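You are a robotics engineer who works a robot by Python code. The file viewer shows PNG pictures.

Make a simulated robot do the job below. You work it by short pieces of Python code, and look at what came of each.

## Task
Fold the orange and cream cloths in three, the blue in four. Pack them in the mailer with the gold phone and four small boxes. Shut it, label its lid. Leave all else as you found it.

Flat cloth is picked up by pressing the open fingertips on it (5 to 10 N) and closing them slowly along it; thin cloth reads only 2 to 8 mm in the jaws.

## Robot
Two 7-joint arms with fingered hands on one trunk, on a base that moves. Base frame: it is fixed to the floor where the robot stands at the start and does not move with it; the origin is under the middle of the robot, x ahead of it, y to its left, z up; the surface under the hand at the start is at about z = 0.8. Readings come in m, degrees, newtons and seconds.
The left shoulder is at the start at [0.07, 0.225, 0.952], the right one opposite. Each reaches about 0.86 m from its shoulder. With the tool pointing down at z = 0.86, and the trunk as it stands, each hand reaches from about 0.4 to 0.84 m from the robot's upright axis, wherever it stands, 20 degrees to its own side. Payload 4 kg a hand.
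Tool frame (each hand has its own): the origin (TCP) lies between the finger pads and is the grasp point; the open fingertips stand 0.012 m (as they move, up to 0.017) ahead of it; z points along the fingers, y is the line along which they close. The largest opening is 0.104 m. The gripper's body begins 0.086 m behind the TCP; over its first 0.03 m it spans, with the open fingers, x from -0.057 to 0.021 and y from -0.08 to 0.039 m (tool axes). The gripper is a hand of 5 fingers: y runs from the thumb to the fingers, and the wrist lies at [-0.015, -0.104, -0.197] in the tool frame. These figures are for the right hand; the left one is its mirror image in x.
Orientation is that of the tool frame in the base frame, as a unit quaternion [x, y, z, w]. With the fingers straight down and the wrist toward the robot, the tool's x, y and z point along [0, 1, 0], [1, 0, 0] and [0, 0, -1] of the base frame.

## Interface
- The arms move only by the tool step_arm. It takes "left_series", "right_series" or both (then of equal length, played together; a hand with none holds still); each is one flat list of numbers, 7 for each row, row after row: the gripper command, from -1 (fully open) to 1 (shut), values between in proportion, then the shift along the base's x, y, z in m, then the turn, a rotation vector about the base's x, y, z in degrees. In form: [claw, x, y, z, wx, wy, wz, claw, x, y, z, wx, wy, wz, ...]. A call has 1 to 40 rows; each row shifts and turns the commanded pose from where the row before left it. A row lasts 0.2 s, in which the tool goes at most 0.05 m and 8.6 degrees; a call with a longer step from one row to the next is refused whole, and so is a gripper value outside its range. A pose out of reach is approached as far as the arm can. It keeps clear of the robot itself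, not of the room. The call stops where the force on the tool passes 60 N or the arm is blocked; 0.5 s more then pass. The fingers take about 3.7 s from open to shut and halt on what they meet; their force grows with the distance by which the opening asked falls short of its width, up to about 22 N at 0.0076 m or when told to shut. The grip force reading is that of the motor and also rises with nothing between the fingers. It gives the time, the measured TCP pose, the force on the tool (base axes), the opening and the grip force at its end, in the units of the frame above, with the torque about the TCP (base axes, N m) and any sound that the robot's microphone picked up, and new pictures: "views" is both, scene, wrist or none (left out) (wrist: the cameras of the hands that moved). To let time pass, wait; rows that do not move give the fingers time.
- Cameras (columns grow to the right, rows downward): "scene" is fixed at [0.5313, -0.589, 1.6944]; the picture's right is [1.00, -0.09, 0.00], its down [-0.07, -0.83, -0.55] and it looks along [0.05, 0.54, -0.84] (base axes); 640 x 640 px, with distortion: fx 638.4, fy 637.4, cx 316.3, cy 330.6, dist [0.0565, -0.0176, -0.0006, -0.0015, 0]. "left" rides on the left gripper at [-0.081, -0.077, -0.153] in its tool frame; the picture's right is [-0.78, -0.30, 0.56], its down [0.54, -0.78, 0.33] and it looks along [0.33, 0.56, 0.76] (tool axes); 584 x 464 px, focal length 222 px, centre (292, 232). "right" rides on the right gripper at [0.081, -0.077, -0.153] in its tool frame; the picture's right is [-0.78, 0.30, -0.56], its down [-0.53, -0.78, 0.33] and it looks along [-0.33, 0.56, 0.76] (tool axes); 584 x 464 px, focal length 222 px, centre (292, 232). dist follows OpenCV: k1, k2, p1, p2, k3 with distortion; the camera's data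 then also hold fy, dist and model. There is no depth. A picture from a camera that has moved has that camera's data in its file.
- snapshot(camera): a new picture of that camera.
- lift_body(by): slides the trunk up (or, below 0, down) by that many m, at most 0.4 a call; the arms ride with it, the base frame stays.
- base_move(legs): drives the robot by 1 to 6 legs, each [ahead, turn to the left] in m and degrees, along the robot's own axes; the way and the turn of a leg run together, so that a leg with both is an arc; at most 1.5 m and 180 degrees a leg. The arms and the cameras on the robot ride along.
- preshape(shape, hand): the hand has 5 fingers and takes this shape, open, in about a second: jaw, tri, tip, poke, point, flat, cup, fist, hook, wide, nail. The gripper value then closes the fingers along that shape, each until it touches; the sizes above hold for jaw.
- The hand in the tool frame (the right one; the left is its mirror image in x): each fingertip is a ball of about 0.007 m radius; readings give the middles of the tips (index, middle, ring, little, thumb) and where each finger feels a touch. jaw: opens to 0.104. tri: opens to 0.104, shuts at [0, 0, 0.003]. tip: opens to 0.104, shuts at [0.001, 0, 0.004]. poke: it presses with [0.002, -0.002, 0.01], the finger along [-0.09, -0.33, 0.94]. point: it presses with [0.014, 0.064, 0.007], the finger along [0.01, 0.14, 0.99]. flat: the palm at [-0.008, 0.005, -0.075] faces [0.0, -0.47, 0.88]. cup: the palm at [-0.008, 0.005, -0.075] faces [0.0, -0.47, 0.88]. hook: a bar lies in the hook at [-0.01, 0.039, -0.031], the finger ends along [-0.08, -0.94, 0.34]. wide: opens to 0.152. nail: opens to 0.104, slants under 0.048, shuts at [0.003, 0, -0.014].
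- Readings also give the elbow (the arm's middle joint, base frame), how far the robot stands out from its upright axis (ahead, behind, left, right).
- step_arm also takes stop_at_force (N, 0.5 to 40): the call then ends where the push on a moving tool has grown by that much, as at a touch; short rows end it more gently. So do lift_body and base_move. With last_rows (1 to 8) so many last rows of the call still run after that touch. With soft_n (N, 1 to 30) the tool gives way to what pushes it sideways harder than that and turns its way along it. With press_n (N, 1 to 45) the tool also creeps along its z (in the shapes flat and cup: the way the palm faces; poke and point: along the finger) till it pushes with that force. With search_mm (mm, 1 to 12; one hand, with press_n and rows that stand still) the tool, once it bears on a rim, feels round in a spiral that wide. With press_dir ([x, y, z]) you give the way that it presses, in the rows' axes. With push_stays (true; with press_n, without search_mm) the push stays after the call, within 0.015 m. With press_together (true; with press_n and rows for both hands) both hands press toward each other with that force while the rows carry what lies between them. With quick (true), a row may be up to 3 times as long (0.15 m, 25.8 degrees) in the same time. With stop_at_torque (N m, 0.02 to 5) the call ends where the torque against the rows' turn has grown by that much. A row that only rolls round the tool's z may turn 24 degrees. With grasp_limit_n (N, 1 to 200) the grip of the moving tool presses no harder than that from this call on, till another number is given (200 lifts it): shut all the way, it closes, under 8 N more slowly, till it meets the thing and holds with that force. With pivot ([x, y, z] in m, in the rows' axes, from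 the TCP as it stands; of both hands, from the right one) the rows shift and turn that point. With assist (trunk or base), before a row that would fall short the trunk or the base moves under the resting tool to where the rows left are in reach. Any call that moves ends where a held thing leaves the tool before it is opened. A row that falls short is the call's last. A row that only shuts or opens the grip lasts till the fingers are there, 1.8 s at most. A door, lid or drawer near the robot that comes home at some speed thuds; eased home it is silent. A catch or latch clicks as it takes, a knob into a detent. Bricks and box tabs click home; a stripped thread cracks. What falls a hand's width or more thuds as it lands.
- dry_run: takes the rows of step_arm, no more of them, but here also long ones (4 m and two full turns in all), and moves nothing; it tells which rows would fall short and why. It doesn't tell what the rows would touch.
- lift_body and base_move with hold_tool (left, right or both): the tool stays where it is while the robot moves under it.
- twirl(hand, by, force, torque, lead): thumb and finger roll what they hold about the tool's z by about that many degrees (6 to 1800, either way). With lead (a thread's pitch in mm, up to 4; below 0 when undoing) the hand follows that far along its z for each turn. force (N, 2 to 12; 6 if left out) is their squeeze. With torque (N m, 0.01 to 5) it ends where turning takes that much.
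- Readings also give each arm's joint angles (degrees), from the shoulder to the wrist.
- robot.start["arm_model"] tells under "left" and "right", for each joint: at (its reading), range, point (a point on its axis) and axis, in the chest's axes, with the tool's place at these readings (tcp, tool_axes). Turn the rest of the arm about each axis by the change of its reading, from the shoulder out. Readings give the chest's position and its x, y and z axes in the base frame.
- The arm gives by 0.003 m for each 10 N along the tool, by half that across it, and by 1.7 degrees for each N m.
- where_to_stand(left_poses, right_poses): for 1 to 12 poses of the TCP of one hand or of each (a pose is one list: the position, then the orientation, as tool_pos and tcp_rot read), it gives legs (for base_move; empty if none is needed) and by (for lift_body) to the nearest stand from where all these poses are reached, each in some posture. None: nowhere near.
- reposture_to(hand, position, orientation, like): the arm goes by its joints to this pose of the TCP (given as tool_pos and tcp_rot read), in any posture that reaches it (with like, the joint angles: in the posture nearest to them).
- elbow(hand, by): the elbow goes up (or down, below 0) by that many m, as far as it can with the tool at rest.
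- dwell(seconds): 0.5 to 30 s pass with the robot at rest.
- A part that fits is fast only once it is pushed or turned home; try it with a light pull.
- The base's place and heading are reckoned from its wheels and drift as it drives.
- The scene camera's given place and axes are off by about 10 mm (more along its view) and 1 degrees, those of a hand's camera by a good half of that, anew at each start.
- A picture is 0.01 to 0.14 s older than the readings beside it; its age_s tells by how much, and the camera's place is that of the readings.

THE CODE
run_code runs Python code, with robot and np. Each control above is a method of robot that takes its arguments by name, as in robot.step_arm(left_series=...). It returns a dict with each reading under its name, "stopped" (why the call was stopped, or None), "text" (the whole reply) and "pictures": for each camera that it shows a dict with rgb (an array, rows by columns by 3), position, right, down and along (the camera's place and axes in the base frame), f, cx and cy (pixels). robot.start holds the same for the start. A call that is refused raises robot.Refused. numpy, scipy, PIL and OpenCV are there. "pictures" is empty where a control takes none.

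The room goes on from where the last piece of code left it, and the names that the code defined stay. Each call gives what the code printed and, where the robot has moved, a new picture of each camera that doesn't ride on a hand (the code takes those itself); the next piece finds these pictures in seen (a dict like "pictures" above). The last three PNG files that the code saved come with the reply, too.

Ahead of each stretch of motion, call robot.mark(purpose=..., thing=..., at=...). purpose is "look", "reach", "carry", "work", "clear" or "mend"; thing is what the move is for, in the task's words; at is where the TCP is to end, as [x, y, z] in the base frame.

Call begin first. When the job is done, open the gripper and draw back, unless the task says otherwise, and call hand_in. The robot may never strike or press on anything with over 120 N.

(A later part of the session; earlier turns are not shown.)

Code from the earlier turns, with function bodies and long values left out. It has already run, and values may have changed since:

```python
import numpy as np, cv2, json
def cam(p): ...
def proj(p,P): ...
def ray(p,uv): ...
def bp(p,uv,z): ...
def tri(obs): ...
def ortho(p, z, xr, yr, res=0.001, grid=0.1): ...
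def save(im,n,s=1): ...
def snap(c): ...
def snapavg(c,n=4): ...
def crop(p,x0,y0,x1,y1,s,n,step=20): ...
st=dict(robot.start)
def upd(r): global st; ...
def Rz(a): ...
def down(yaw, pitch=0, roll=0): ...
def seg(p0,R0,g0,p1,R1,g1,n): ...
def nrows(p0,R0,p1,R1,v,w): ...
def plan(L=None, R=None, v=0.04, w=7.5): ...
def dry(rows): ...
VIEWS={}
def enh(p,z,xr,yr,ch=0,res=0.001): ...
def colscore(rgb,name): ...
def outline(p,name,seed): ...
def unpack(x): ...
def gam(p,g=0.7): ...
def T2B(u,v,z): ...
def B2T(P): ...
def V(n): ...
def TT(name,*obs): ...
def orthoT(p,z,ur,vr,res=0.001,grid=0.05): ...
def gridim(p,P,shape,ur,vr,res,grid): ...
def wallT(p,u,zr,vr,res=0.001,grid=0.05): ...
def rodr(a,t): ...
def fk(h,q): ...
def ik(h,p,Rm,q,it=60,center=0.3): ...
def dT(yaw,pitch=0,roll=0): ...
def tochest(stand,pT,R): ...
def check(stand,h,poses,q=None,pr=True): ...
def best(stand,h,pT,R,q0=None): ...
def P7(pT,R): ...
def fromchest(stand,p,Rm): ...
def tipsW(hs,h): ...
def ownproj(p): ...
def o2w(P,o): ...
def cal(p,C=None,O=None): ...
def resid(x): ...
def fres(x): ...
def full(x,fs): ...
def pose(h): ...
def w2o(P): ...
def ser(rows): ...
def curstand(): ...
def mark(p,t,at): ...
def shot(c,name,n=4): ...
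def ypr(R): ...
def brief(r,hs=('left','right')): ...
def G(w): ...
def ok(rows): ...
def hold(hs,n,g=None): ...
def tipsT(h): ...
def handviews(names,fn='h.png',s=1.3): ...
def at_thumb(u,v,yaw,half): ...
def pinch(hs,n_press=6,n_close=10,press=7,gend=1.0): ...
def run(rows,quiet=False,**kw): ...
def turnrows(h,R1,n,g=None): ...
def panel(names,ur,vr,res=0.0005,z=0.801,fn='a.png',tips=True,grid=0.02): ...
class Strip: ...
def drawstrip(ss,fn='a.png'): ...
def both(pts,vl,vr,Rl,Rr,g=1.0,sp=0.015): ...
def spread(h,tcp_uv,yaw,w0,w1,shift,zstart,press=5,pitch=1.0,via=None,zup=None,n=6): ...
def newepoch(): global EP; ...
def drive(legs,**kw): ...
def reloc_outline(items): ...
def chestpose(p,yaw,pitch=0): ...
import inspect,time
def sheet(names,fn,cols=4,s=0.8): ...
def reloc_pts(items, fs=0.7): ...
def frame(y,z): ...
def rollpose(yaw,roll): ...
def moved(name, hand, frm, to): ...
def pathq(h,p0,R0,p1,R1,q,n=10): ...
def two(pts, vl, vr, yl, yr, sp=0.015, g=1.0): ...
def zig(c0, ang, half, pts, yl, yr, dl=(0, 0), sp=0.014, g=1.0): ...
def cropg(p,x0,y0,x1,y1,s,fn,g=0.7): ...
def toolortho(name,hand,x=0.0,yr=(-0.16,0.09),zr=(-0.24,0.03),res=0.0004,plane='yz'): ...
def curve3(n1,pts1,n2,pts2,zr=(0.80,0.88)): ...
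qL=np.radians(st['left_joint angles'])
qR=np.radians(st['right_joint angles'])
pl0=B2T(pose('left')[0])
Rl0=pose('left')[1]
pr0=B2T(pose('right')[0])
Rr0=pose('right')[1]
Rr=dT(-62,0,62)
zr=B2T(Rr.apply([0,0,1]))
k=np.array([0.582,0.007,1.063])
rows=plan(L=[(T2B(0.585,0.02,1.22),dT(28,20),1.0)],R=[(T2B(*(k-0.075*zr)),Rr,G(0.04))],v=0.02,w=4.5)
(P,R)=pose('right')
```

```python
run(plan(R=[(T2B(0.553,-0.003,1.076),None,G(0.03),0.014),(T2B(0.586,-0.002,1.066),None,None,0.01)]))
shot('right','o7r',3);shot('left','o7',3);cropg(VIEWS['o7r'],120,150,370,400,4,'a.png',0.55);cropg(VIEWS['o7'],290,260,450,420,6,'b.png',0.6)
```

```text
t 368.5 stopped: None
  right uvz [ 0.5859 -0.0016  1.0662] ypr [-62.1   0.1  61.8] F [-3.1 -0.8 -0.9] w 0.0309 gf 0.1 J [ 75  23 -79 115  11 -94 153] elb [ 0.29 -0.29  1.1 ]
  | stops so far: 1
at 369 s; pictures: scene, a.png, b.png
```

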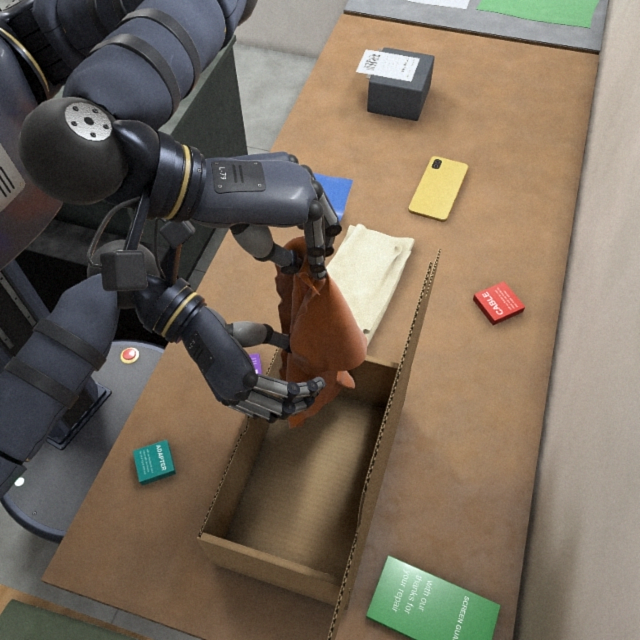

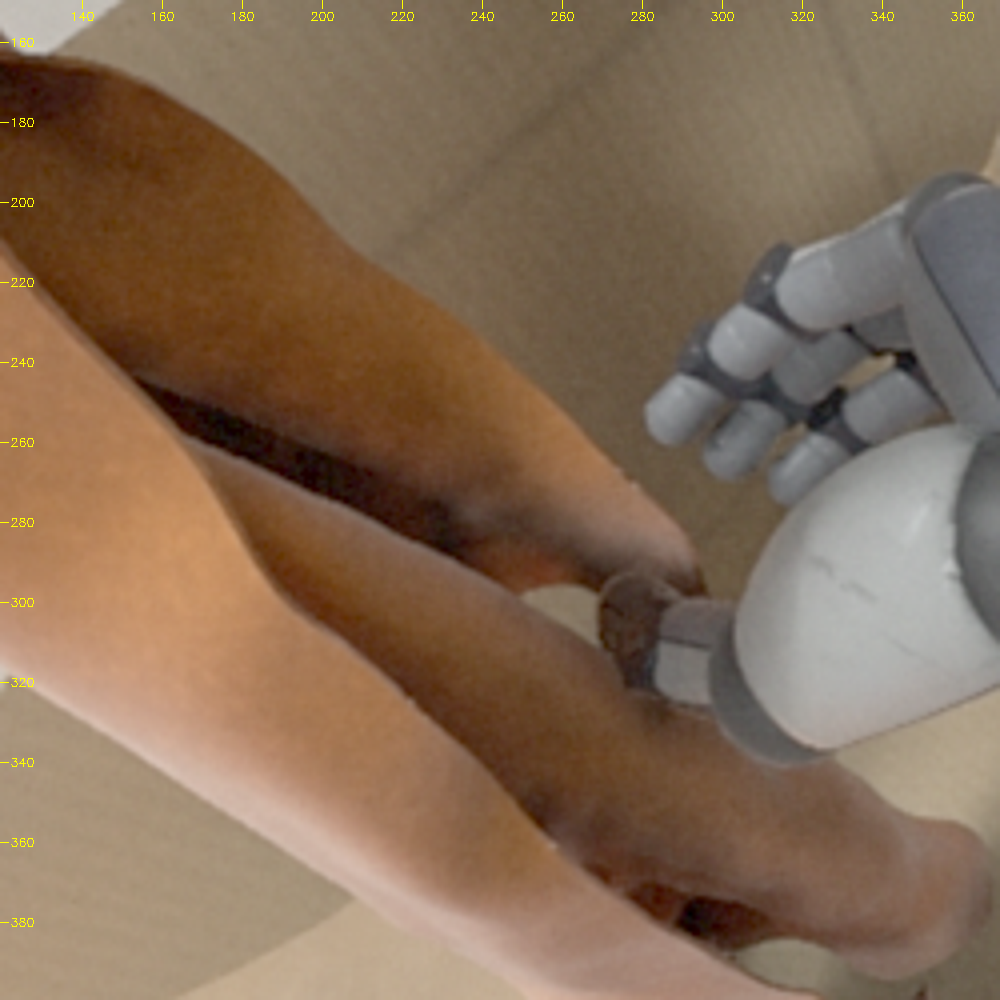

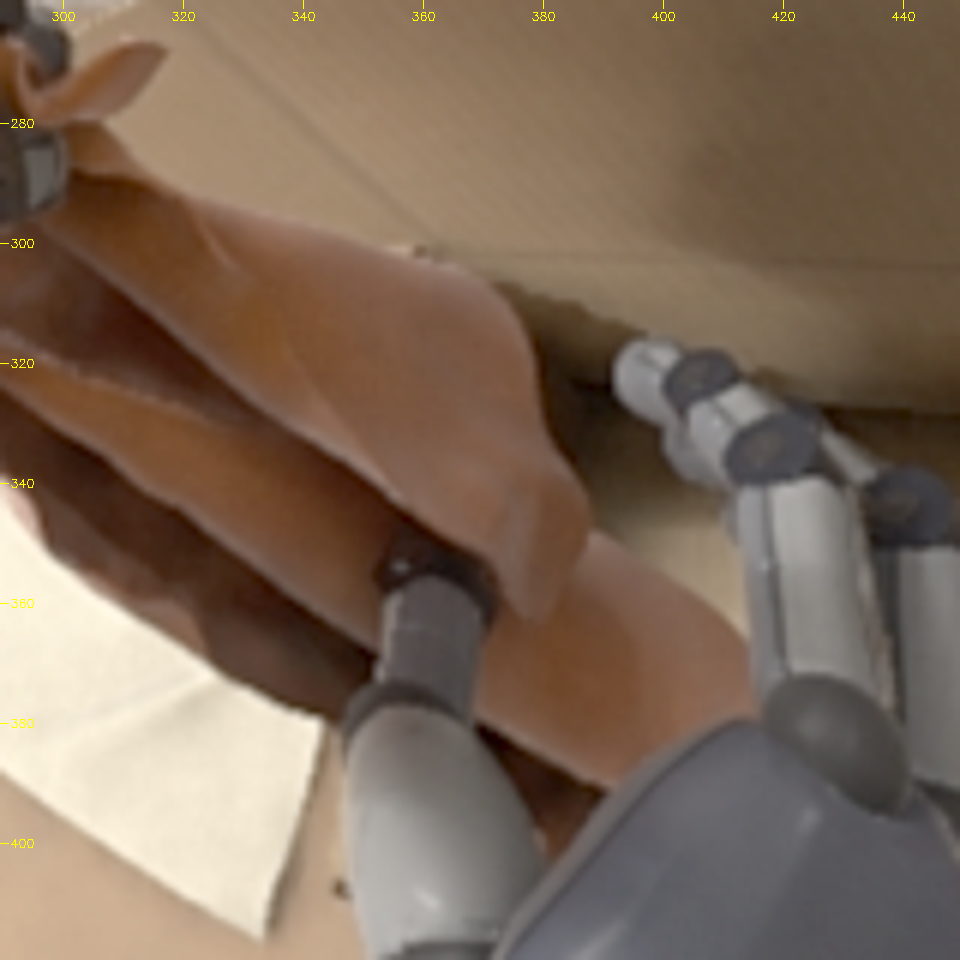

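```python
run(hold(['right'],2,1.0))
mark('mend','orange cloth',T2B(0.56,-0.112,1.21))
Lp=[((0.58,0.045,1.22),dT(-8,20)),((0.57,0.05,1.215),dT(-22,18)),((0.565,0.05,1.21),dT(-28,18))]
Rp=[((0.578,-0.045,1.095),dT(-25,0,50)),((0.57,-0.095,1.145),dT(8,8,28)),((0.565,-0.112,1.21),dT(28,18,0))]
print([np.linalg.norm(np.subtract(a[0],b[0])).round(3) for a,b in zip(Lp,Rp)])
rows=plan(L=[(T2B(*p),R,1.0) for p,R in Lp],R=[(T2B(*p),R,1.0) for p,R in Rp],v=0.02,w=6)
if ok(rows):
    run(rows);time.sleep(3)
    shot('scene','s23',2);shot('right','o8r',3);shot('left','o8',3);handviews(['o8','o8r'],'a.png',1.6)
```

```text
t 371.4 stopped: None
  right uvz [ 0.586  -0.0015  1.0663] ypr [-62.1   0.1  61.8] F [-3.1 -0.9 -1. ] w 0.0 gf 22.3 J [ 75  23 -79 115  11 -94 153] elb [ 0.29 -0.29  1.1 ]
  | left_mean force: [0.4, 0.44, -2.23]
  | right_mean force: [-3.18, 0.44, -0.99]
  | stops so far: 1
[np.float64(0.154), np.float64(0.161), np.float64(0.162)]
t 376.5 stopped: None
  left uvz [0.5641 0.0483 1.2106] ypr [-27.8  18.2  -0.5] F [-0.1 -6.7 -0.2] w 0.0 gf 22.7 J [116  35 -86 108  68 -73  63] elb [0.4  0.44 1.3 ]
  right uvz [ 0.5642 -0.1089  1.2091] ypr [27.8 17.8 -0.2] F [-0.7  3.7 -1.9] w 0.0 gf 21.6 J [104  44 -75  96  88 -60  17] elb [ 0.21 -0.38  1.24]
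  | stops so far: 1
at 378 s; pictures: scene, a.png
```

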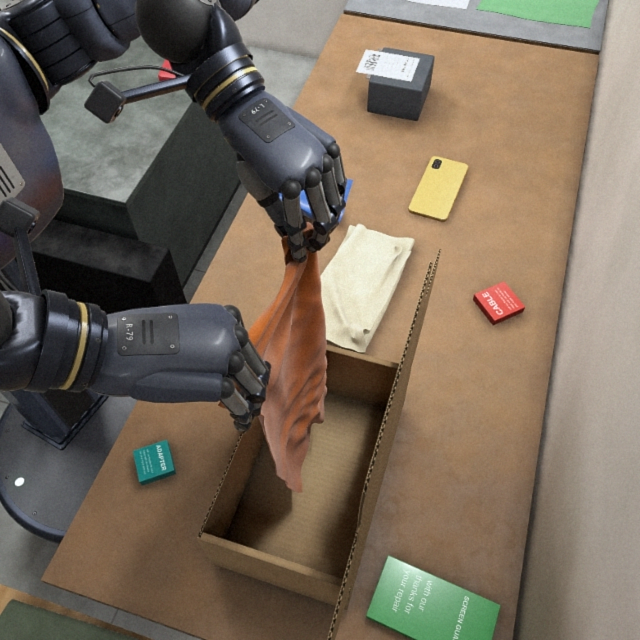

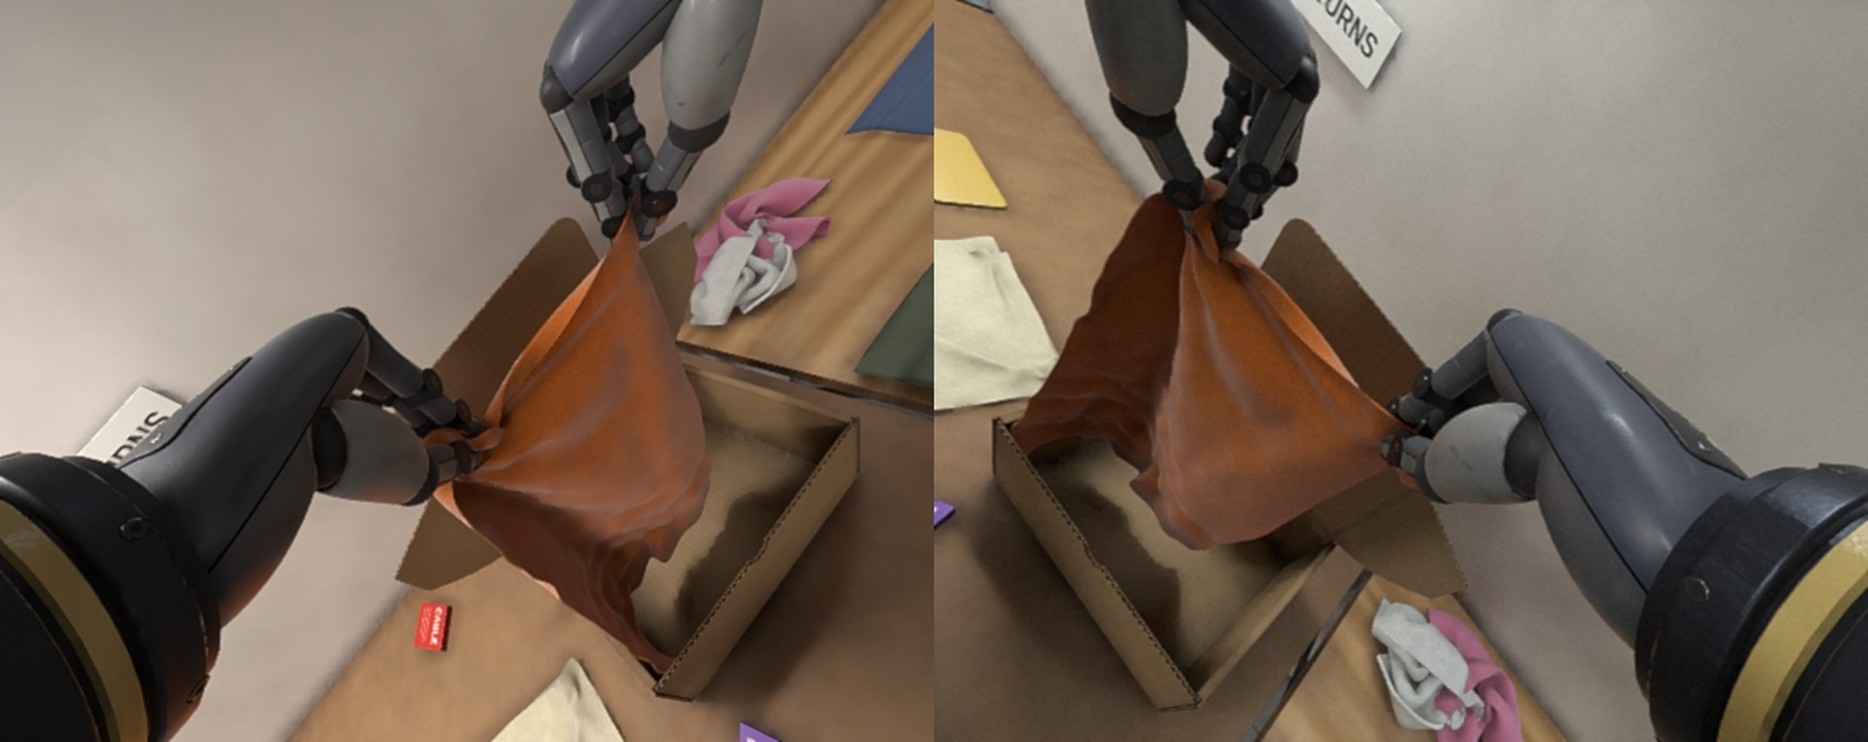

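```python
import inspect
shot('scene','s24'); shot('left','o9'); shot('right','o9r')
print(pose('left'), pose('right'))
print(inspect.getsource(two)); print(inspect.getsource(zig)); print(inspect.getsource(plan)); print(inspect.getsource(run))
crop(VIEWS['s24'],130,130,480,560,2.4,'a.png')
handviews(['o9','o9r'],'b.png',1.6)
```

```text
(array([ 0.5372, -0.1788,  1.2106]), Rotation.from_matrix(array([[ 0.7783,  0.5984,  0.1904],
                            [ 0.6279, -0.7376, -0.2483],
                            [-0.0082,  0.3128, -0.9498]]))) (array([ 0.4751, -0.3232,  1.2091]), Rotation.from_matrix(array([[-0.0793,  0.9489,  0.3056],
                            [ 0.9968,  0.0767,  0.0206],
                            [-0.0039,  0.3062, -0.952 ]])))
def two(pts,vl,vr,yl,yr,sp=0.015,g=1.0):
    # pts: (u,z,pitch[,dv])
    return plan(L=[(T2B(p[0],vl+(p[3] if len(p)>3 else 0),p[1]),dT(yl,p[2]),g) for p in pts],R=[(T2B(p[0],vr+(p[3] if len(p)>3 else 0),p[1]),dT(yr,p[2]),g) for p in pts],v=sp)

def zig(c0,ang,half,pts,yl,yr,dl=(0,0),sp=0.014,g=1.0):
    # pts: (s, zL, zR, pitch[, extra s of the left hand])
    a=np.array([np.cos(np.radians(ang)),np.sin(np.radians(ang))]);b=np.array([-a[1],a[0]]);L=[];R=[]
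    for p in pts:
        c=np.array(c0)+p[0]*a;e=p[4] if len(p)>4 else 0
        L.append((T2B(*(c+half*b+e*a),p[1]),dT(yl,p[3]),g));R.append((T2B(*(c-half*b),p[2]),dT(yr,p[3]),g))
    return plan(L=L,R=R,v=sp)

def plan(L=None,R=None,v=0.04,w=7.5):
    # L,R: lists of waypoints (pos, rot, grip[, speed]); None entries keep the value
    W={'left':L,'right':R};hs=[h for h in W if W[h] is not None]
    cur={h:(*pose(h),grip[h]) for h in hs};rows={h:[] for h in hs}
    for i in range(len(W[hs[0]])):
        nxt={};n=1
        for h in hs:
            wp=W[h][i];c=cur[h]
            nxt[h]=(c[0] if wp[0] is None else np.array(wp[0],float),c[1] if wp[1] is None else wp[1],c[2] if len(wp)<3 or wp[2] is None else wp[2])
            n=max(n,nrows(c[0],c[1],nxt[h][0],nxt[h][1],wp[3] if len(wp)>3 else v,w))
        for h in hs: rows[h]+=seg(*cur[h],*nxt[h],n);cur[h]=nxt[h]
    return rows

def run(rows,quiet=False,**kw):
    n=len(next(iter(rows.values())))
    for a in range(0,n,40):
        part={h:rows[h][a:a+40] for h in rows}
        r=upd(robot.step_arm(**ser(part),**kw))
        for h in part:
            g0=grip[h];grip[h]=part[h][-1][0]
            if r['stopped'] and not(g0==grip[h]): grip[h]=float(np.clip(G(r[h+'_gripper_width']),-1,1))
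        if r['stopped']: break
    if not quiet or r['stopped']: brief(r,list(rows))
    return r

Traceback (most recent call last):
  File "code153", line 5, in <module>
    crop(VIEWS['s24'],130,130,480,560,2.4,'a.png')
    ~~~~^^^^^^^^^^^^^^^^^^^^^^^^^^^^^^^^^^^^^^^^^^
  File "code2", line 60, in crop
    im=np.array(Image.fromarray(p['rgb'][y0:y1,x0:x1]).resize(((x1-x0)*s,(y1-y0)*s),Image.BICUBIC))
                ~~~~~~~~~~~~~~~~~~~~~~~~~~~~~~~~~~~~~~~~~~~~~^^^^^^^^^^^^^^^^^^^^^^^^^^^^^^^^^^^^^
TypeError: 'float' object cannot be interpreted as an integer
at 378 s; pictures: none, as the robot has not moved
```

```python
crop(VIEWS['s24'],130,130,480,560,2,'a.png')
handviews(['o9','o9r'],'b.png',2)
```

```text
at 378 s; pictures: a.png
```

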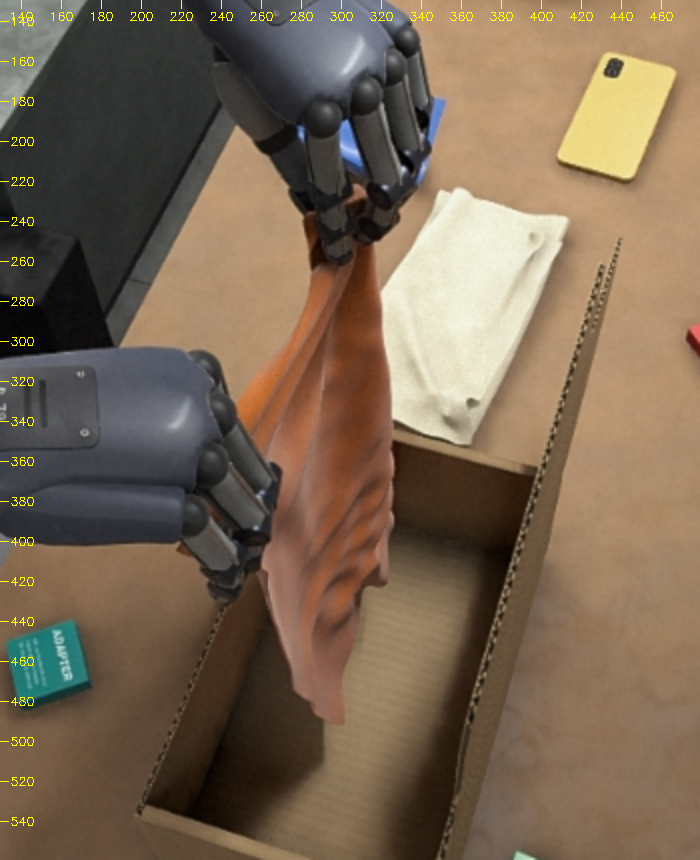

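```python
cropg(VIEWS['o9'],0,0,584,464,2,'b.png',0.8)
cropg(VIEWS['o9r'],0,0,584,464,2,'c.png',0.8)
save(VIEWS['s24']['rgb'],'a.png',1.6)
```

```text
at 378 s; pictures: b.png, c.png, a.png
```

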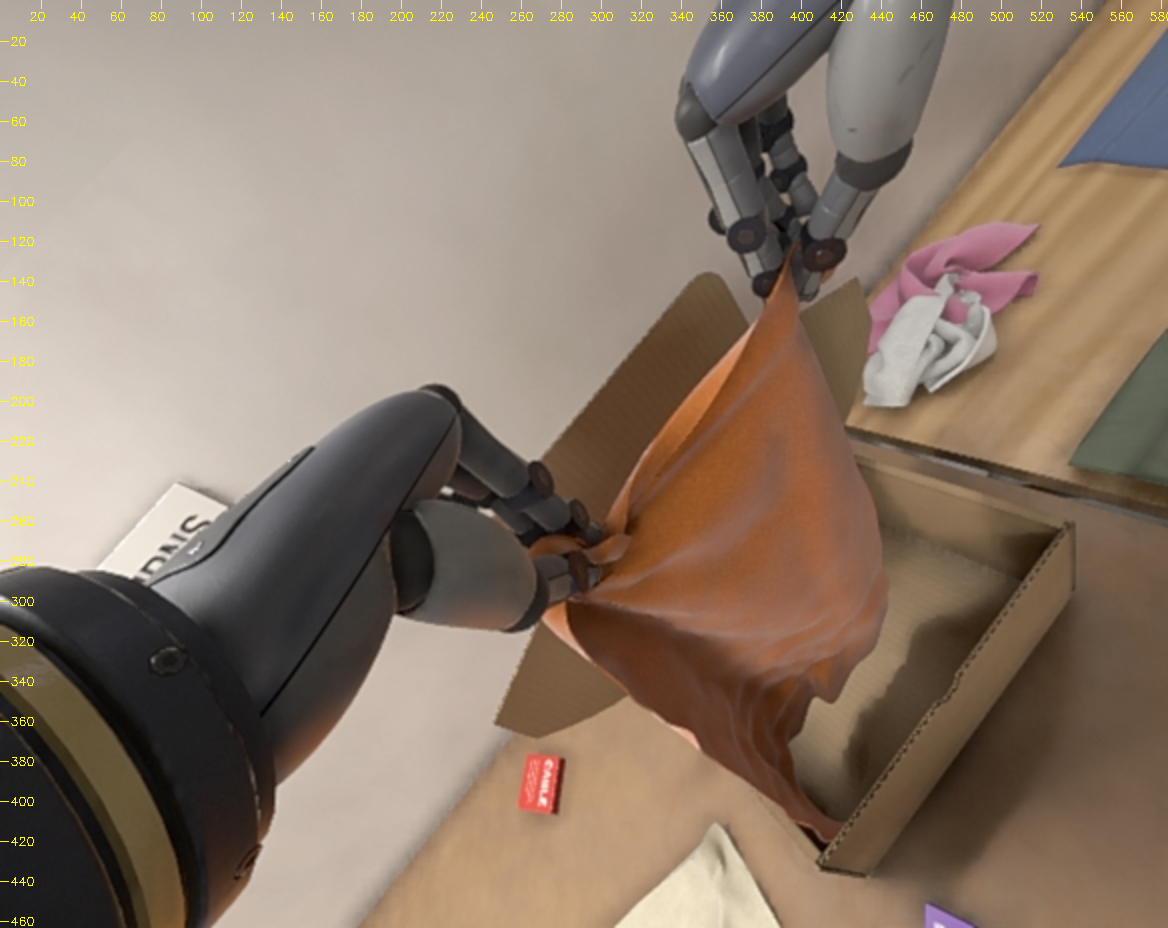

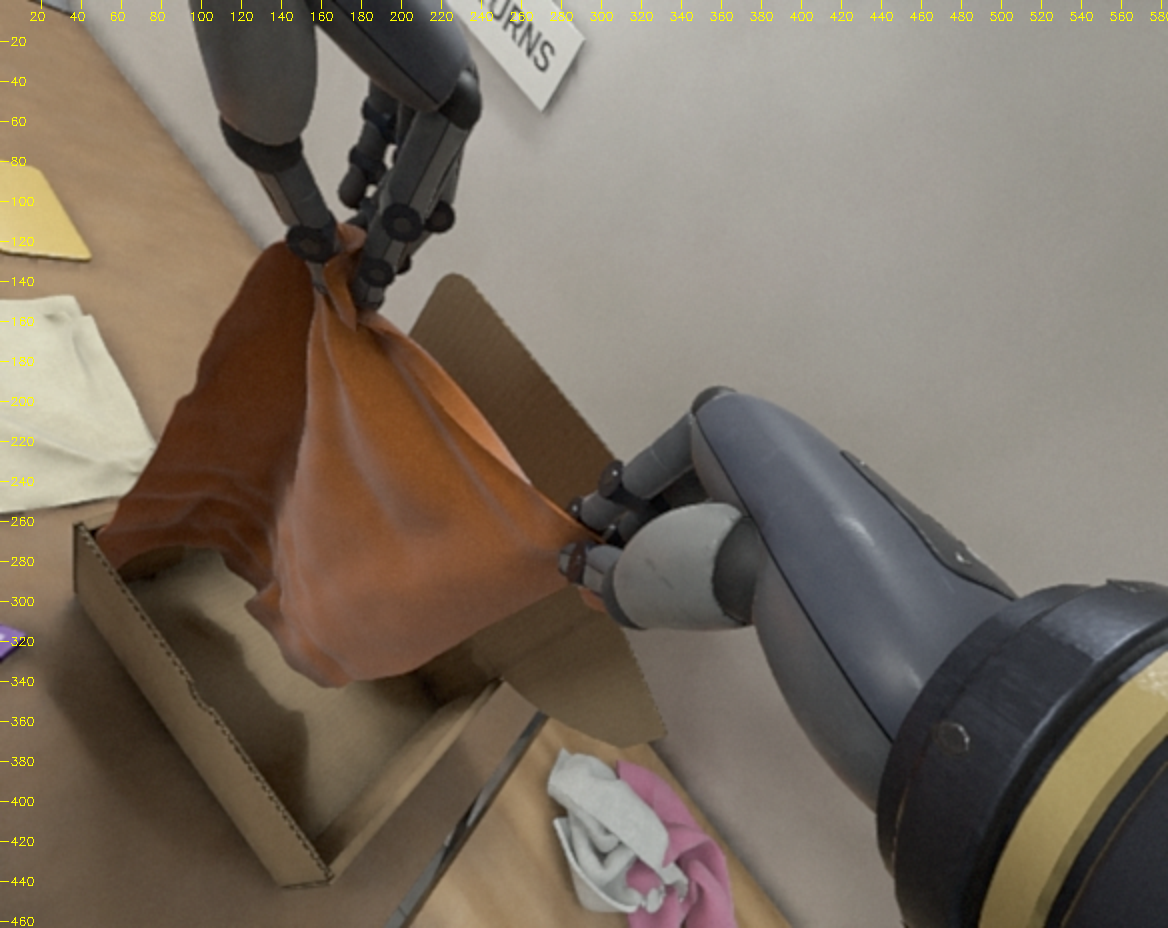

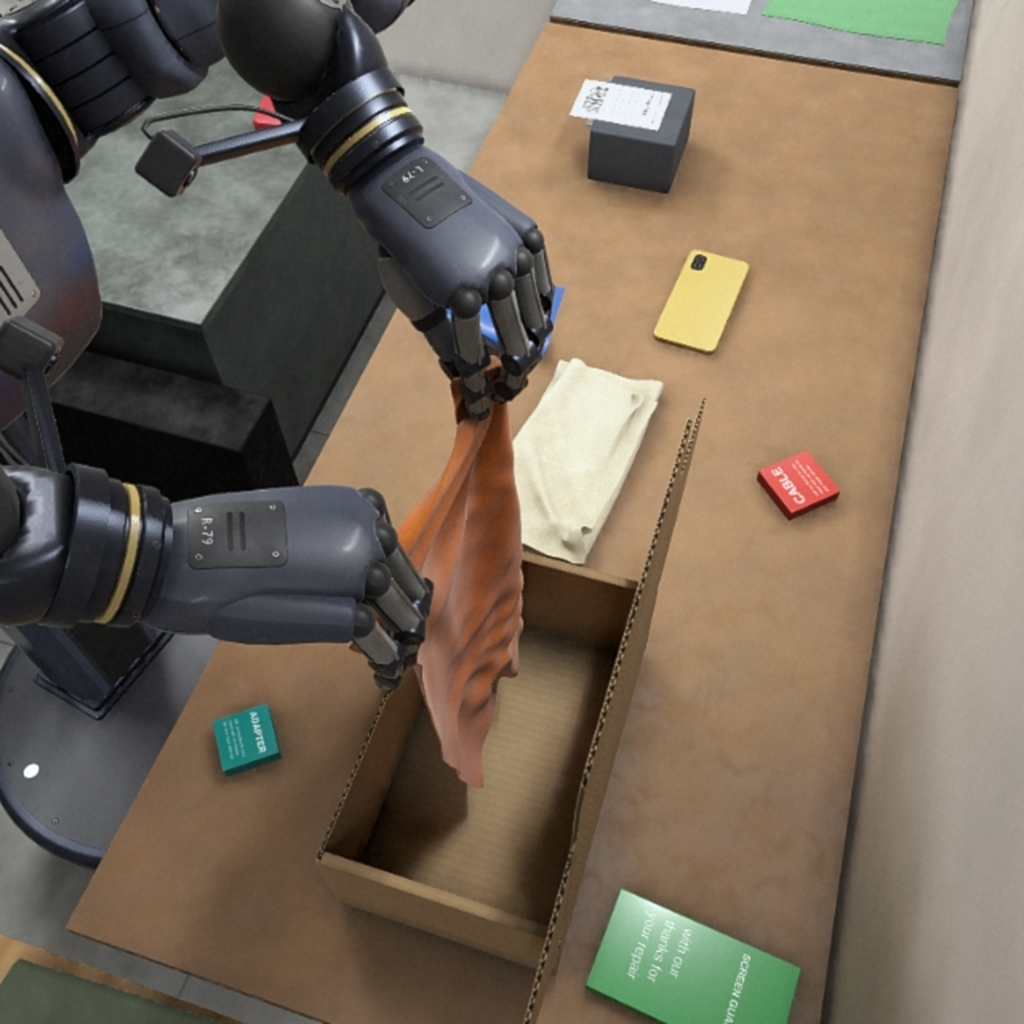

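```python
TT('wr tip',('s24',(321,421)),('o9',(415,349)),('o9r',(124,303)))
TT('LR',('s24',(299,490)),('o9r',(165,343)))
TT('LR',('s24',(299,490)),('o9',(442,298)))
TT('LR',('o9r',(165,343)),('o9',(442,298)))
TT('LL',('o9',(412,412)),('o9r',(52,275)))
cropg(VIEWS['o9'],330,250,480,450,5,'b.png',0.7)
cropg(VIEWS['o9r'],20,180,260,370,4,'c.png',0.7)
cropg(VIEWS['s24'],230,220,350,510,4,'a.png',0.8)
```

```text
wr tip [0.5803 0.027  0.8544] [0.009  0.0044 0.0046]
LR [ 0.5881 -0.0764  0.8678] [0.0035 0.0035]
LR [ 0.5882 -0.0773  0.8735] [0.0033 0.0033]
LR [ 0.5849 -0.0795  0.8734] [0.0007 0.0007]
LL [0.5124 0.0949 0.9128] [0.0031 0.0031]
at 378 s; pictures: b.png, c.png, a.png
```

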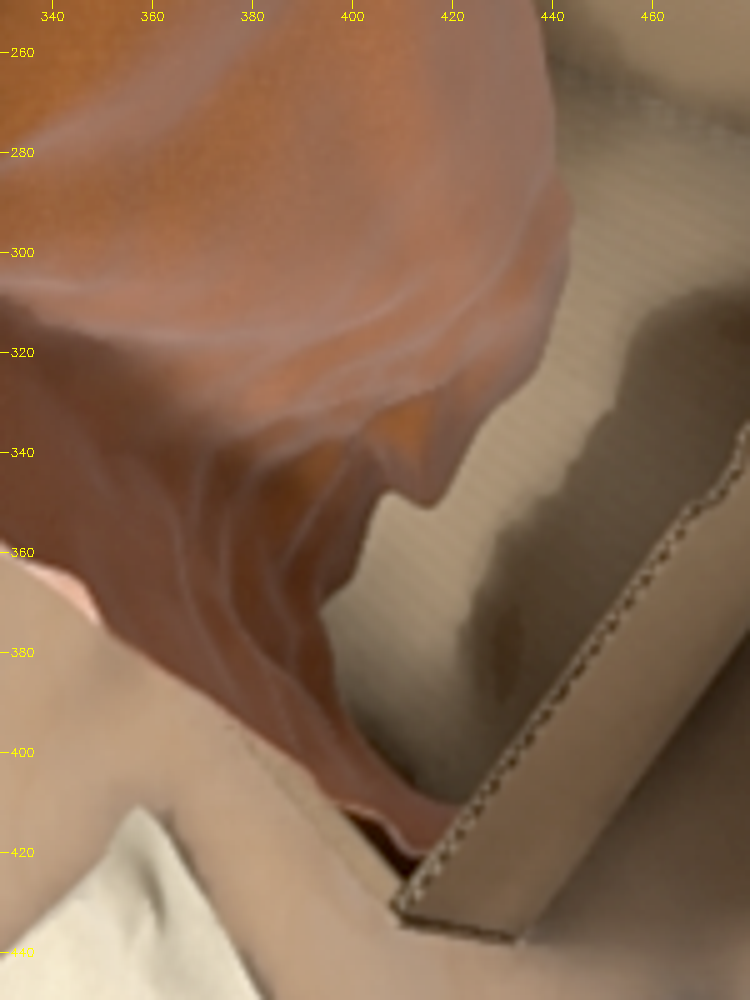

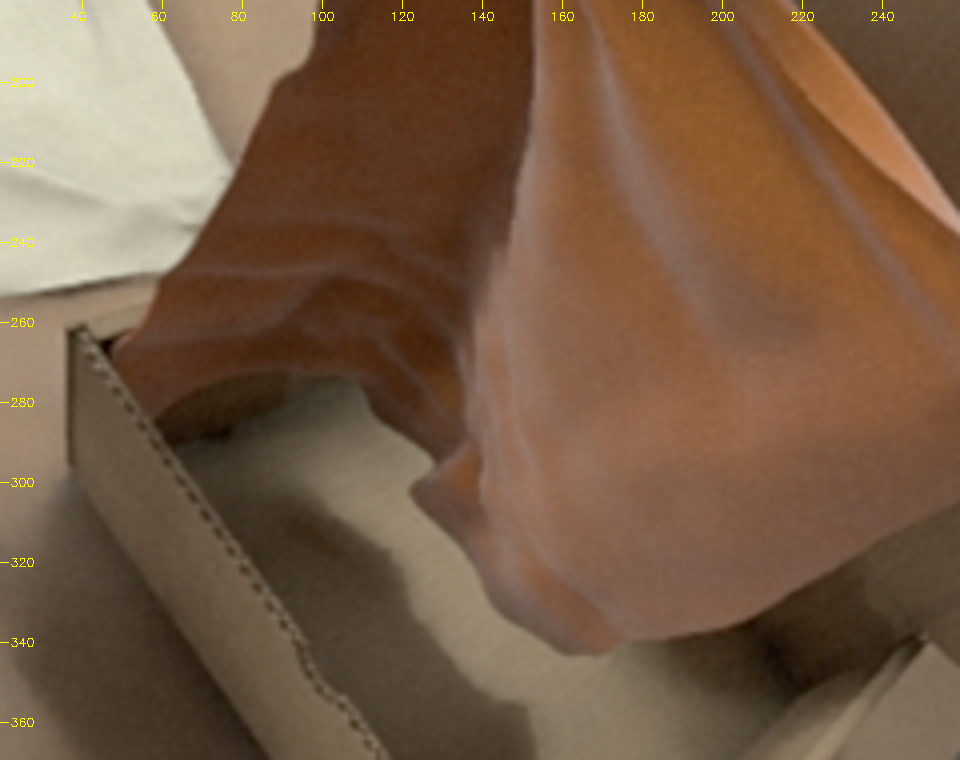

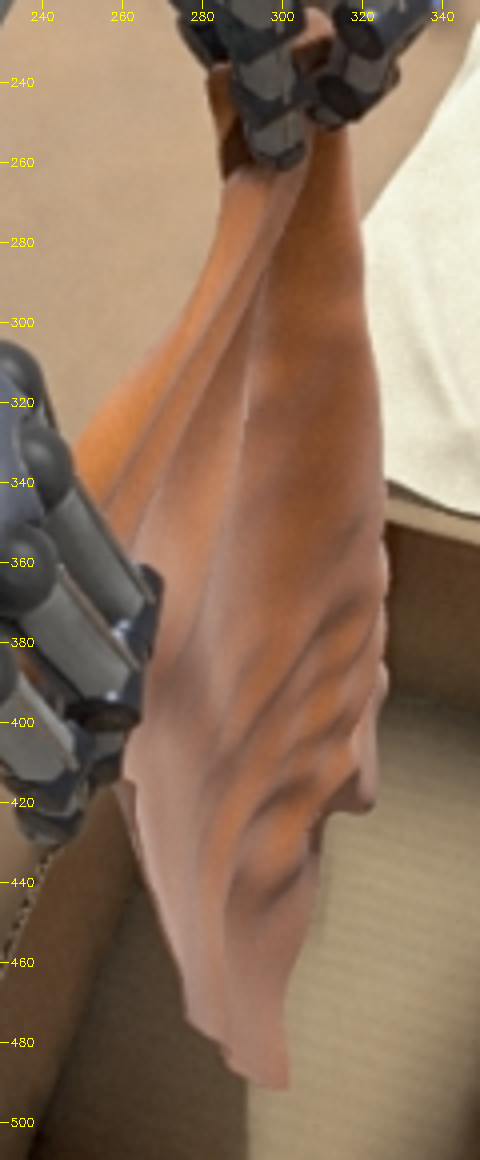

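```python
print('lower edge')
c=curve3('o9r',[(58,283),(66,278),(80,273.5),(95,272.5),(108,274),(114,283),(128,295),(122,302),(135,315),(145,333),(165,343)],'o9',[(421,411),(412,408),(402,398),(396,388),(394,371),(400,363),(403,352),(407,348),(415,351),(420,345),(427,331),(437,321),(443,300),(443,288)],(0.80,1.0))
print('left edge')
c=curve3('o9r',[(48,266),(55,263),(59,250),(75,225),(88,200),(97,193),(103,172),(120,140),(137,122)],'o9',[(414,421),(408,419),(400,411),(396,409),(392,404),(372,390),(350,376),(345,365),(330,357),(310,343),(290,325),(275,308)],(0.85,1.25))
print('right edge')
c=curve3('o9r',[(175,340),(200,338),(220,328),(245,310),(270,298),(282,293)],'o9',[(443,295),(439,280),(439,265),(435,245),(428,222),(420,200),(410,175),(400,152)],(0.85,1.25))
for h in ('left','right'): print(h,st.get(h+'_force'))
print({k:v for k,v in st.items() if 'force' in k or 'width' in k})
```

```text
lower edge
(58, 283) [0.514 0.088 0.891] px 0.2
(66, 278) [0.527 0.096 0.88 ] px 0.1
(80, 273.5) [0.546 0.098 0.874] px 0.1
(95, 272.5) [0.563 0.09  0.874] px 0.0
(108, 274) [0.551 0.05  0.949] px 0.1
(114, 283) [0.546 0.029 0.963] px 0.1
(128, 295) [0.59  0.034 0.851] px 0.0
(122, 302) [0.554 0.01  0.921] px 0.0
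(135, 315) [ 0.532 -0.032  0.995] px 0.0
(145, 333) [ 0.578 -0.042  0.848] px 0.9
(165, 343) [ 0.583 -0.08   0.876] px 0.1
left edge
(48, 266) [0.507 0.101 0.931] px 0.1
(55, 263) [0.516 0.104 0.927] px 0.1
(59, 250) [0.516 0.098 0.971] px 0.2
(75, 225) [0.526 0.093 1.03 ] px 0.1
(88, 200) [0.533 0.092 1.077] px 0.2
(97, 193) [0.535 0.085 1.097] px 0.1
(103, 172) [0.535 0.084 1.13 ] px 0.0
(120, 140) [0.54  0.08  1.174] px 0.2
(137, 122) [0.547 0.076 1.198] px 0.2
right edge
(175, 340) [ 0.582 -0.087  0.917] px 0.1
(200, 338) [ 0.584 -0.109  0.981] px 0.1
(220, 328) [ 0.579 -0.113  1.05 ] px 0.1
(245, 310) [ 0.572 -0.112  1.122] px 0.2
(270, 298) [ 0.576 -0.117  1.16 ] px 0.1
(282, 293) [ 0.579 -0.12   1.175] px 0.2
left None
right None
{'left_ft_force': [-2.7, -6.1, -0.2], 'left_gripper_width': 0.0, 'left_grip_force': 22.7, 'right_ft_force': [0.8, 3.7, -1.9], 'right_gripper_width': 0.0, 'right_grip_force': 21.6, 'left_mean force': [0.4, 0.44, -2.23], 'right_mean force': [-3.18, 0.44, -0.99]}
at 378 s; pictures: none, as the robot has not moved
```

```python
mark('work','orange cloth',T2B(0.57,-0.06,1.205))
rows=plan(L=[(T2B(0.570,0.015,1.196),dT(-28,15),1.0)],R=[(T2B(0.570,-0.138,1.216),dT(28,15),1.0)],v=0.012)
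print(ok(rows)); r=run(rows)
robot.dwell(seconds=0.8)
shot('scene','s25'); shot('left','o10'); shot('right','o10r')
cropg(VIEWS['o10'],250,100,584,464,3,'b.png',0.8)
cropg(VIEWS['o10r'],0,100,334,464,3,'c.png',0.8)
cropg(VIEWS['s25'],170,220,420,600,3,'a.png',0.8)
```

```text
True
t 379.7 stopped: None
  left uvz [0.5695 0.0153 1.1972] ypr [-28.1  15.1   0. ] F [ 0.3 -6.2  0.9] w 0.0 gf 22.2 J [114  29 -86 101  69 -74  62] elb [0.41 0.4  1.3 ]
  right uvz [ 0.5696 -0.1384  1.2156] ypr [28.1 15.  -0.1] F [-1.   6.2 -1.6] w 0.0 gf 21.9 J [104  44 -74  90  93 -64  10] elb [ 0.21 -0.38  1.24]
  | stops so far: 1
at 381 s; pictures: scene, b.png, c.png, a.png
```

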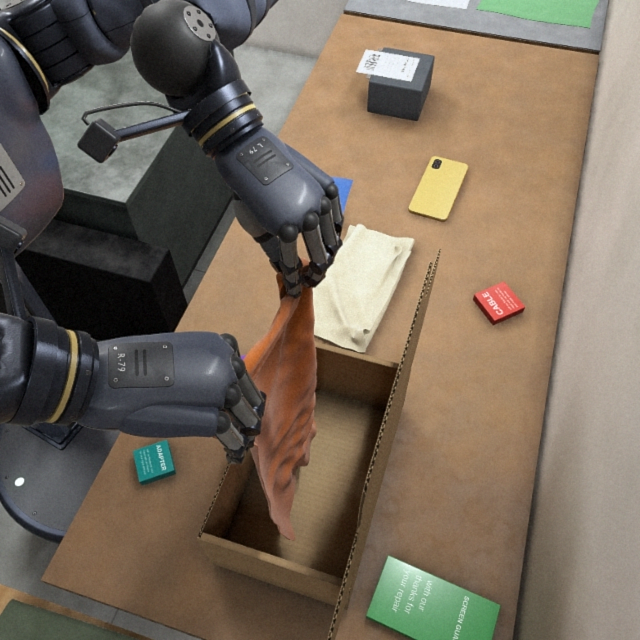

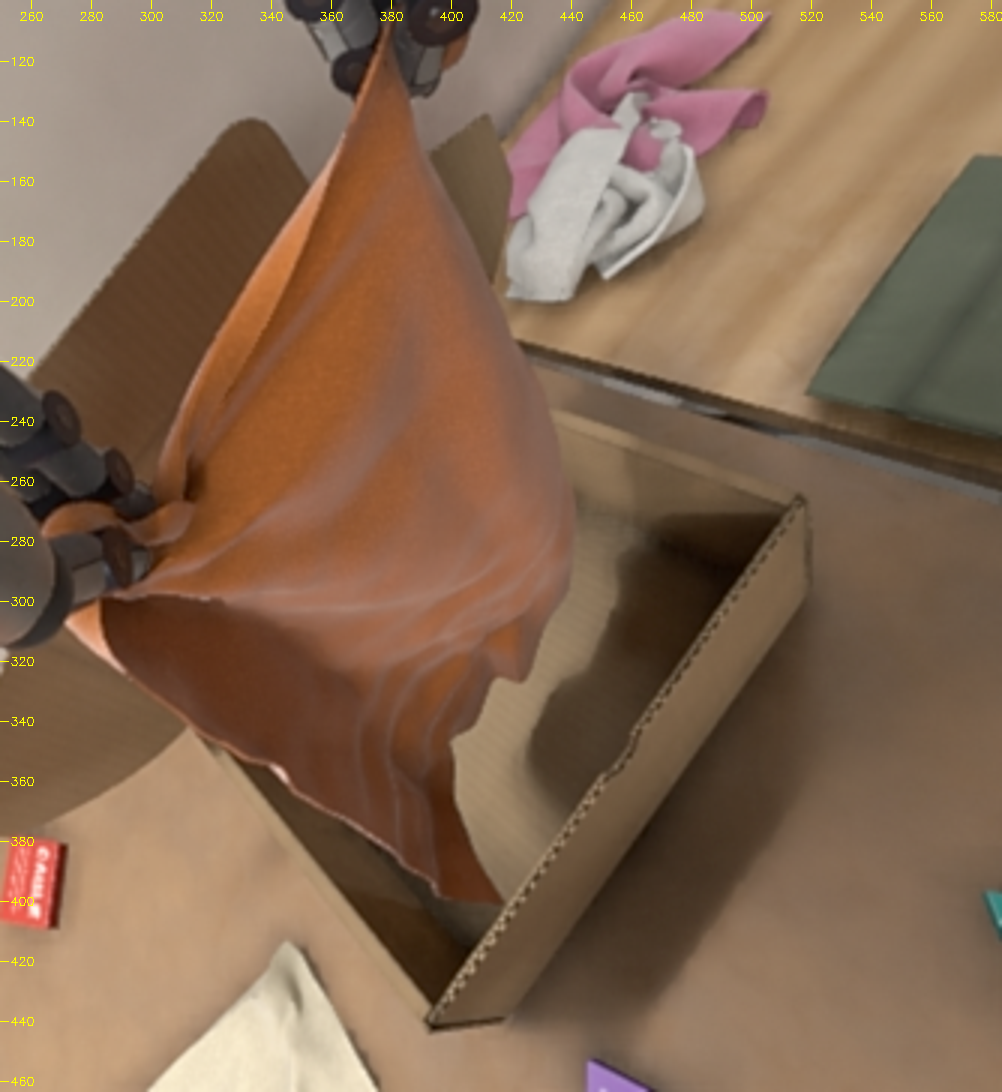

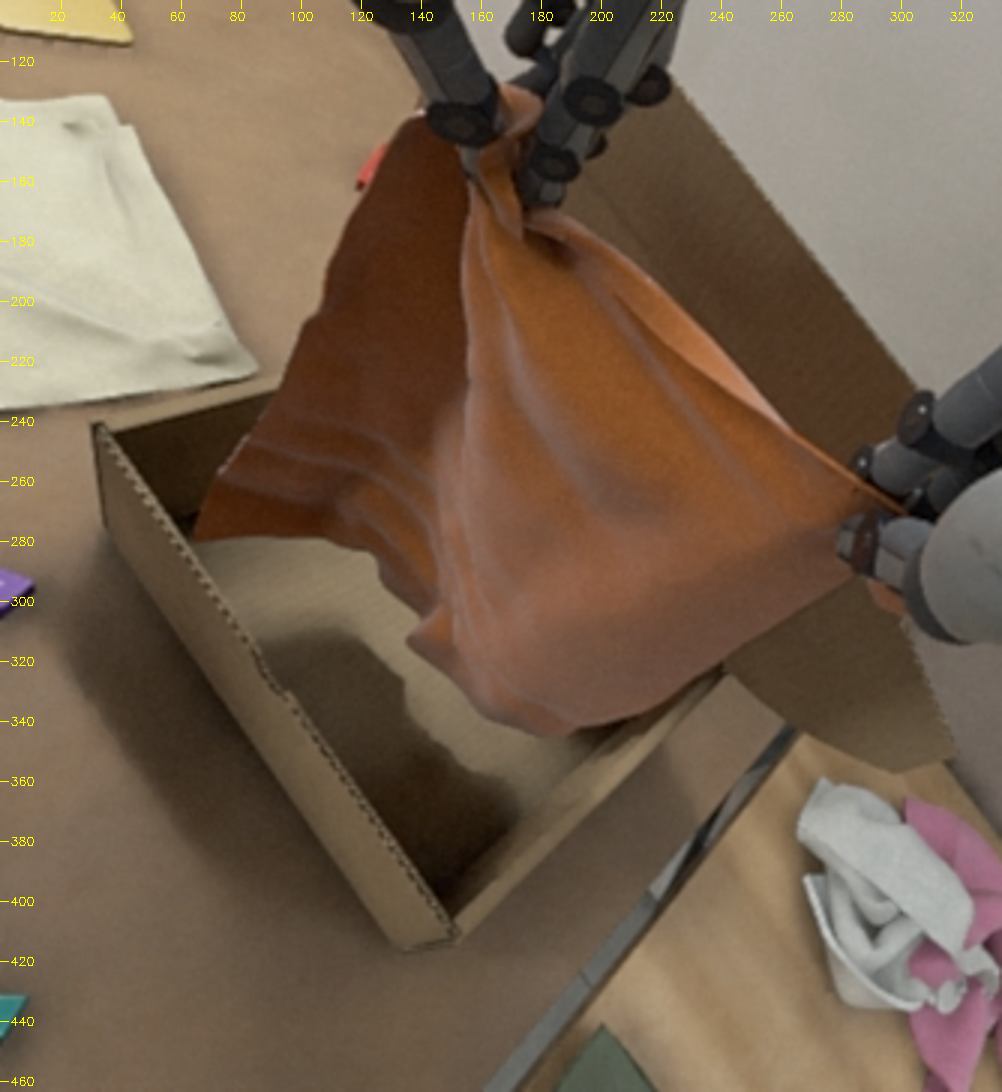

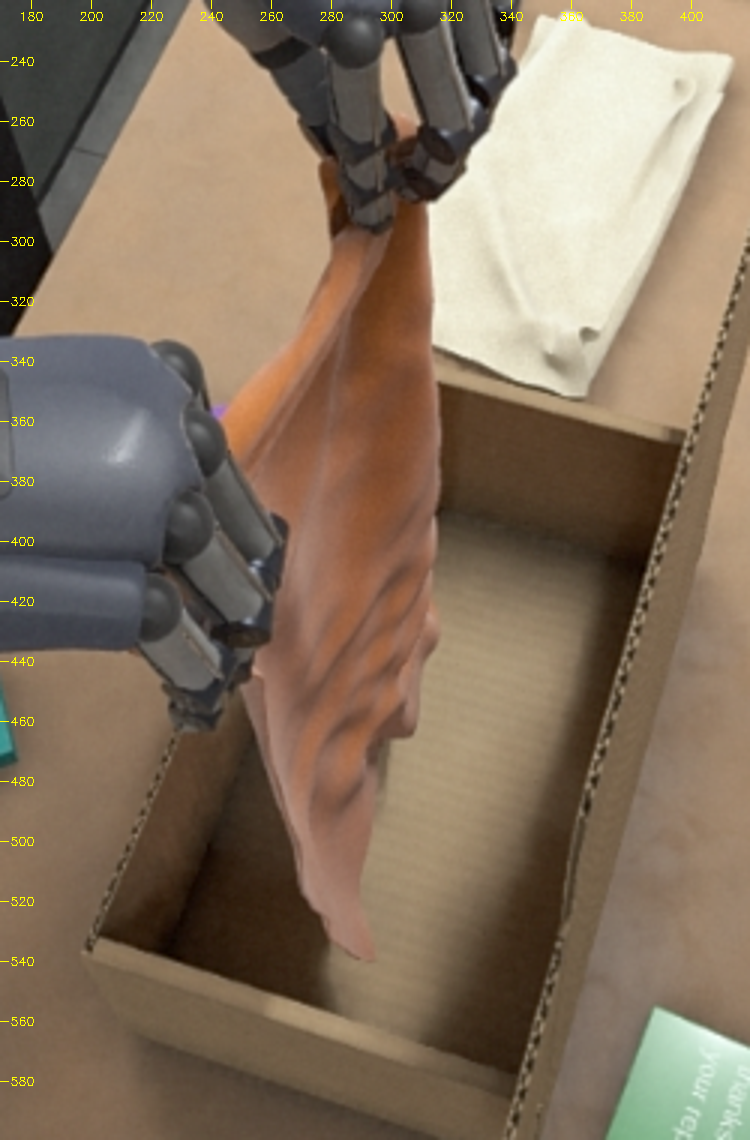

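```python
TT('wr tip',('o10',(423,326)),('o10r',(136,314)))
TT('LR',('s25',(293,539)),('o10r',(187,345)))
TT('LR',('s25',(293,539)),('o10',(441,272)))
TT('LL',('o10',(417,401)),('o10r',(64,280)))
TT('kink',('o10',(400,347)),('o10r',(123,283)))
TT('Lk',('o10',(396,398)),('o10r',(72,258)))
TT('Lk2',('o10',(345,357)),('o10r',(101,209)))
c=curve3('o10r',[(66,280),(85,279),(105,279),(123,283),(128,294),(143,305)],'o10',[(417,401),(408,384),(401,365),(400,347),(408,341),(414,325)],(0.82,0.92))
c=curve3('o10r',[(190,344),(205,339),(225,330),(245,317),(270,299),(282,292)],'o10',[(441,272),(438,255),(430,235),(420,205),(405,175),(390,148),(384,130)],(0.85,1.25))
```

```text
wr tip [ 0.5766 -0.0403  0.8434] [0.0004 0.0004]
LR [ 0.6027 -0.1409  0.8797] [0.0038 0.0038]
LR [ 0.5999 -0.138   0.8685] [0.0045 0.0045]
LL [0.5168 0.0611 0.8741] [0.0002 0.0002]
kink [0.5773 0.0153 0.8748] [0.0009 0.0009]
Lk [0.5297 0.0733 0.9167] [0.001 0.001]
Lk2 [0.5449 0.0532 1.0696] [0.0029 0.0029]
(66, 280) [0.519 0.06  0.873] px 0.1
(85, 279) [0.54  0.052 0.866] px 0.1
(105, 279) [0.561 0.037 0.871] px 0.0
(123, 283) [0.578 0.016 0.874] px 1.2
(128, 294) [ 0.563 -0.016  0.913] px 0.0
(143, 305) [ 0.594 -0.032  0.84 ] px 2.3
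(190, 344) [ 0.591 -0.144  0.917] px 0.1
(205, 339) [ 0.594 -0.151  0.967] px 0.1
(225, 330) [ 0.593 -0.155  1.034] px 0.0
(245, 317) [ 0.589 -0.153  1.098] px 0.1
(270, 299) [ 0.589 -0.15   1.155] px 0.2
(282, 292) [ 0.59  -0.151  1.175] px 0.1
at 381 s; pictures: none, as the robot has not moved
```

```python
def duo(pts,sp=0.012,g=1.0):
    # pts: (uL,uR,zmean,dz(R-L),pitch,yaw,vR,dist[,speed])
    L=[];R=[]
    for p in pts:
        uL,uR,z,dz,pi,ya,vR,d=p[:8];s=p[8] if len(p)>8 else sp
        dv=np.sqrt(d*d-(uL-uR)**2-dz*dz)
        L.append((T2B(uL,vR+dv,z-dz/2),dT(-ya,pi),g,s));R.append((T2B(uR,vR,z+dz/2),dT(ya,pi),g,s))
    return plan(L=L,R=R,v=sp)
mark('work','orange cloth',T2B(0.645,-0.06,1.04))
rows=duo([(0.532,0.507,1.185,0.02,10,28,-0.136,0.151),
          (0.534,0.510,1.165,0.02,10,28,-0.136,0.151),
          (0.555,0.537,1.135,0.018,14,28,-0.136,0.151,0.009),
          (0.597,0.590,1.10,0.016,26,27,-0.136,0.151,0.009),
          (0.643,0.643,1.045,0.016,42,26,-0.136,0.151,0.009)])
print(len(rows['left']),ok(rows))
```

```text
30 True
at 381 s; pictures: scene
```

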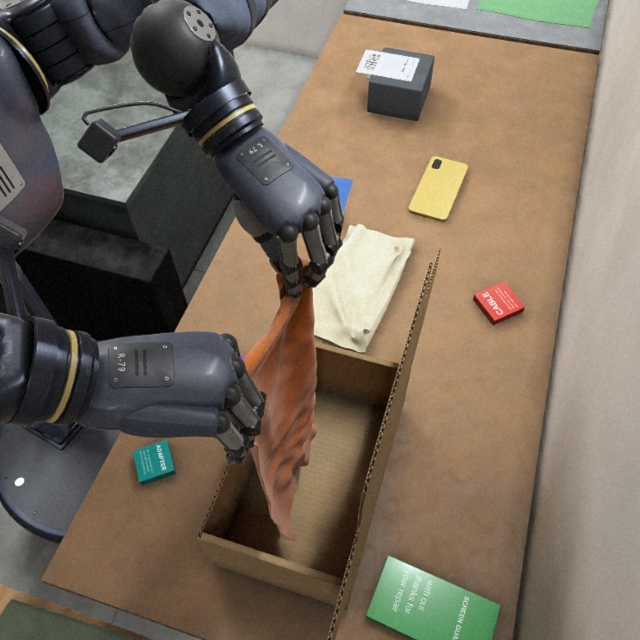

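```python
rows=duo([(0.532,0.507,1.185,0.02,10,28,-0.136,0.151),
          (0.534,0.510,1.167,0.02,10,28,-0.136,0.151)])
r=run(rows)
def look3(k,box=(170,220,420,600)):
    shot('scene','s%d'%k); shot('left','l%d'%k); shot('right','r%d'%k)
    cropg(VIEWS['l%d'%k],200,100,584,464,3,'b.png',0.75)
    cropg(VIEWS['r%d'%k],0,100,384,464,3,'c.png',0.75)
    cropg(VIEWS['s%d'%k],*box,3,'a.png',0.8)
look3(26)
```

```text
t 383.0 stopped: None
  left uvz [0.5347 0.0115 1.1566] ypr [-27.9   9.8   0.1] F [-2.3 -5.6  2. ] w 0.0 gf 22.4 J [113  28 -88 106  71 -76  68] elb [0.42 0.4  1.29]
  right uvz [ 0.5108 -0.1368  1.1779] ypr [27.9 10.  -0.1] F [0.  4.3 1.3] w 0.0 gf 22.1 J [104  51 -76 104  92 -67  17] elb [ 0.18 -0.4   1.23]
  | stops so far: 1
at 384 s; pictures: scene, b.png, c.png, a.png
```

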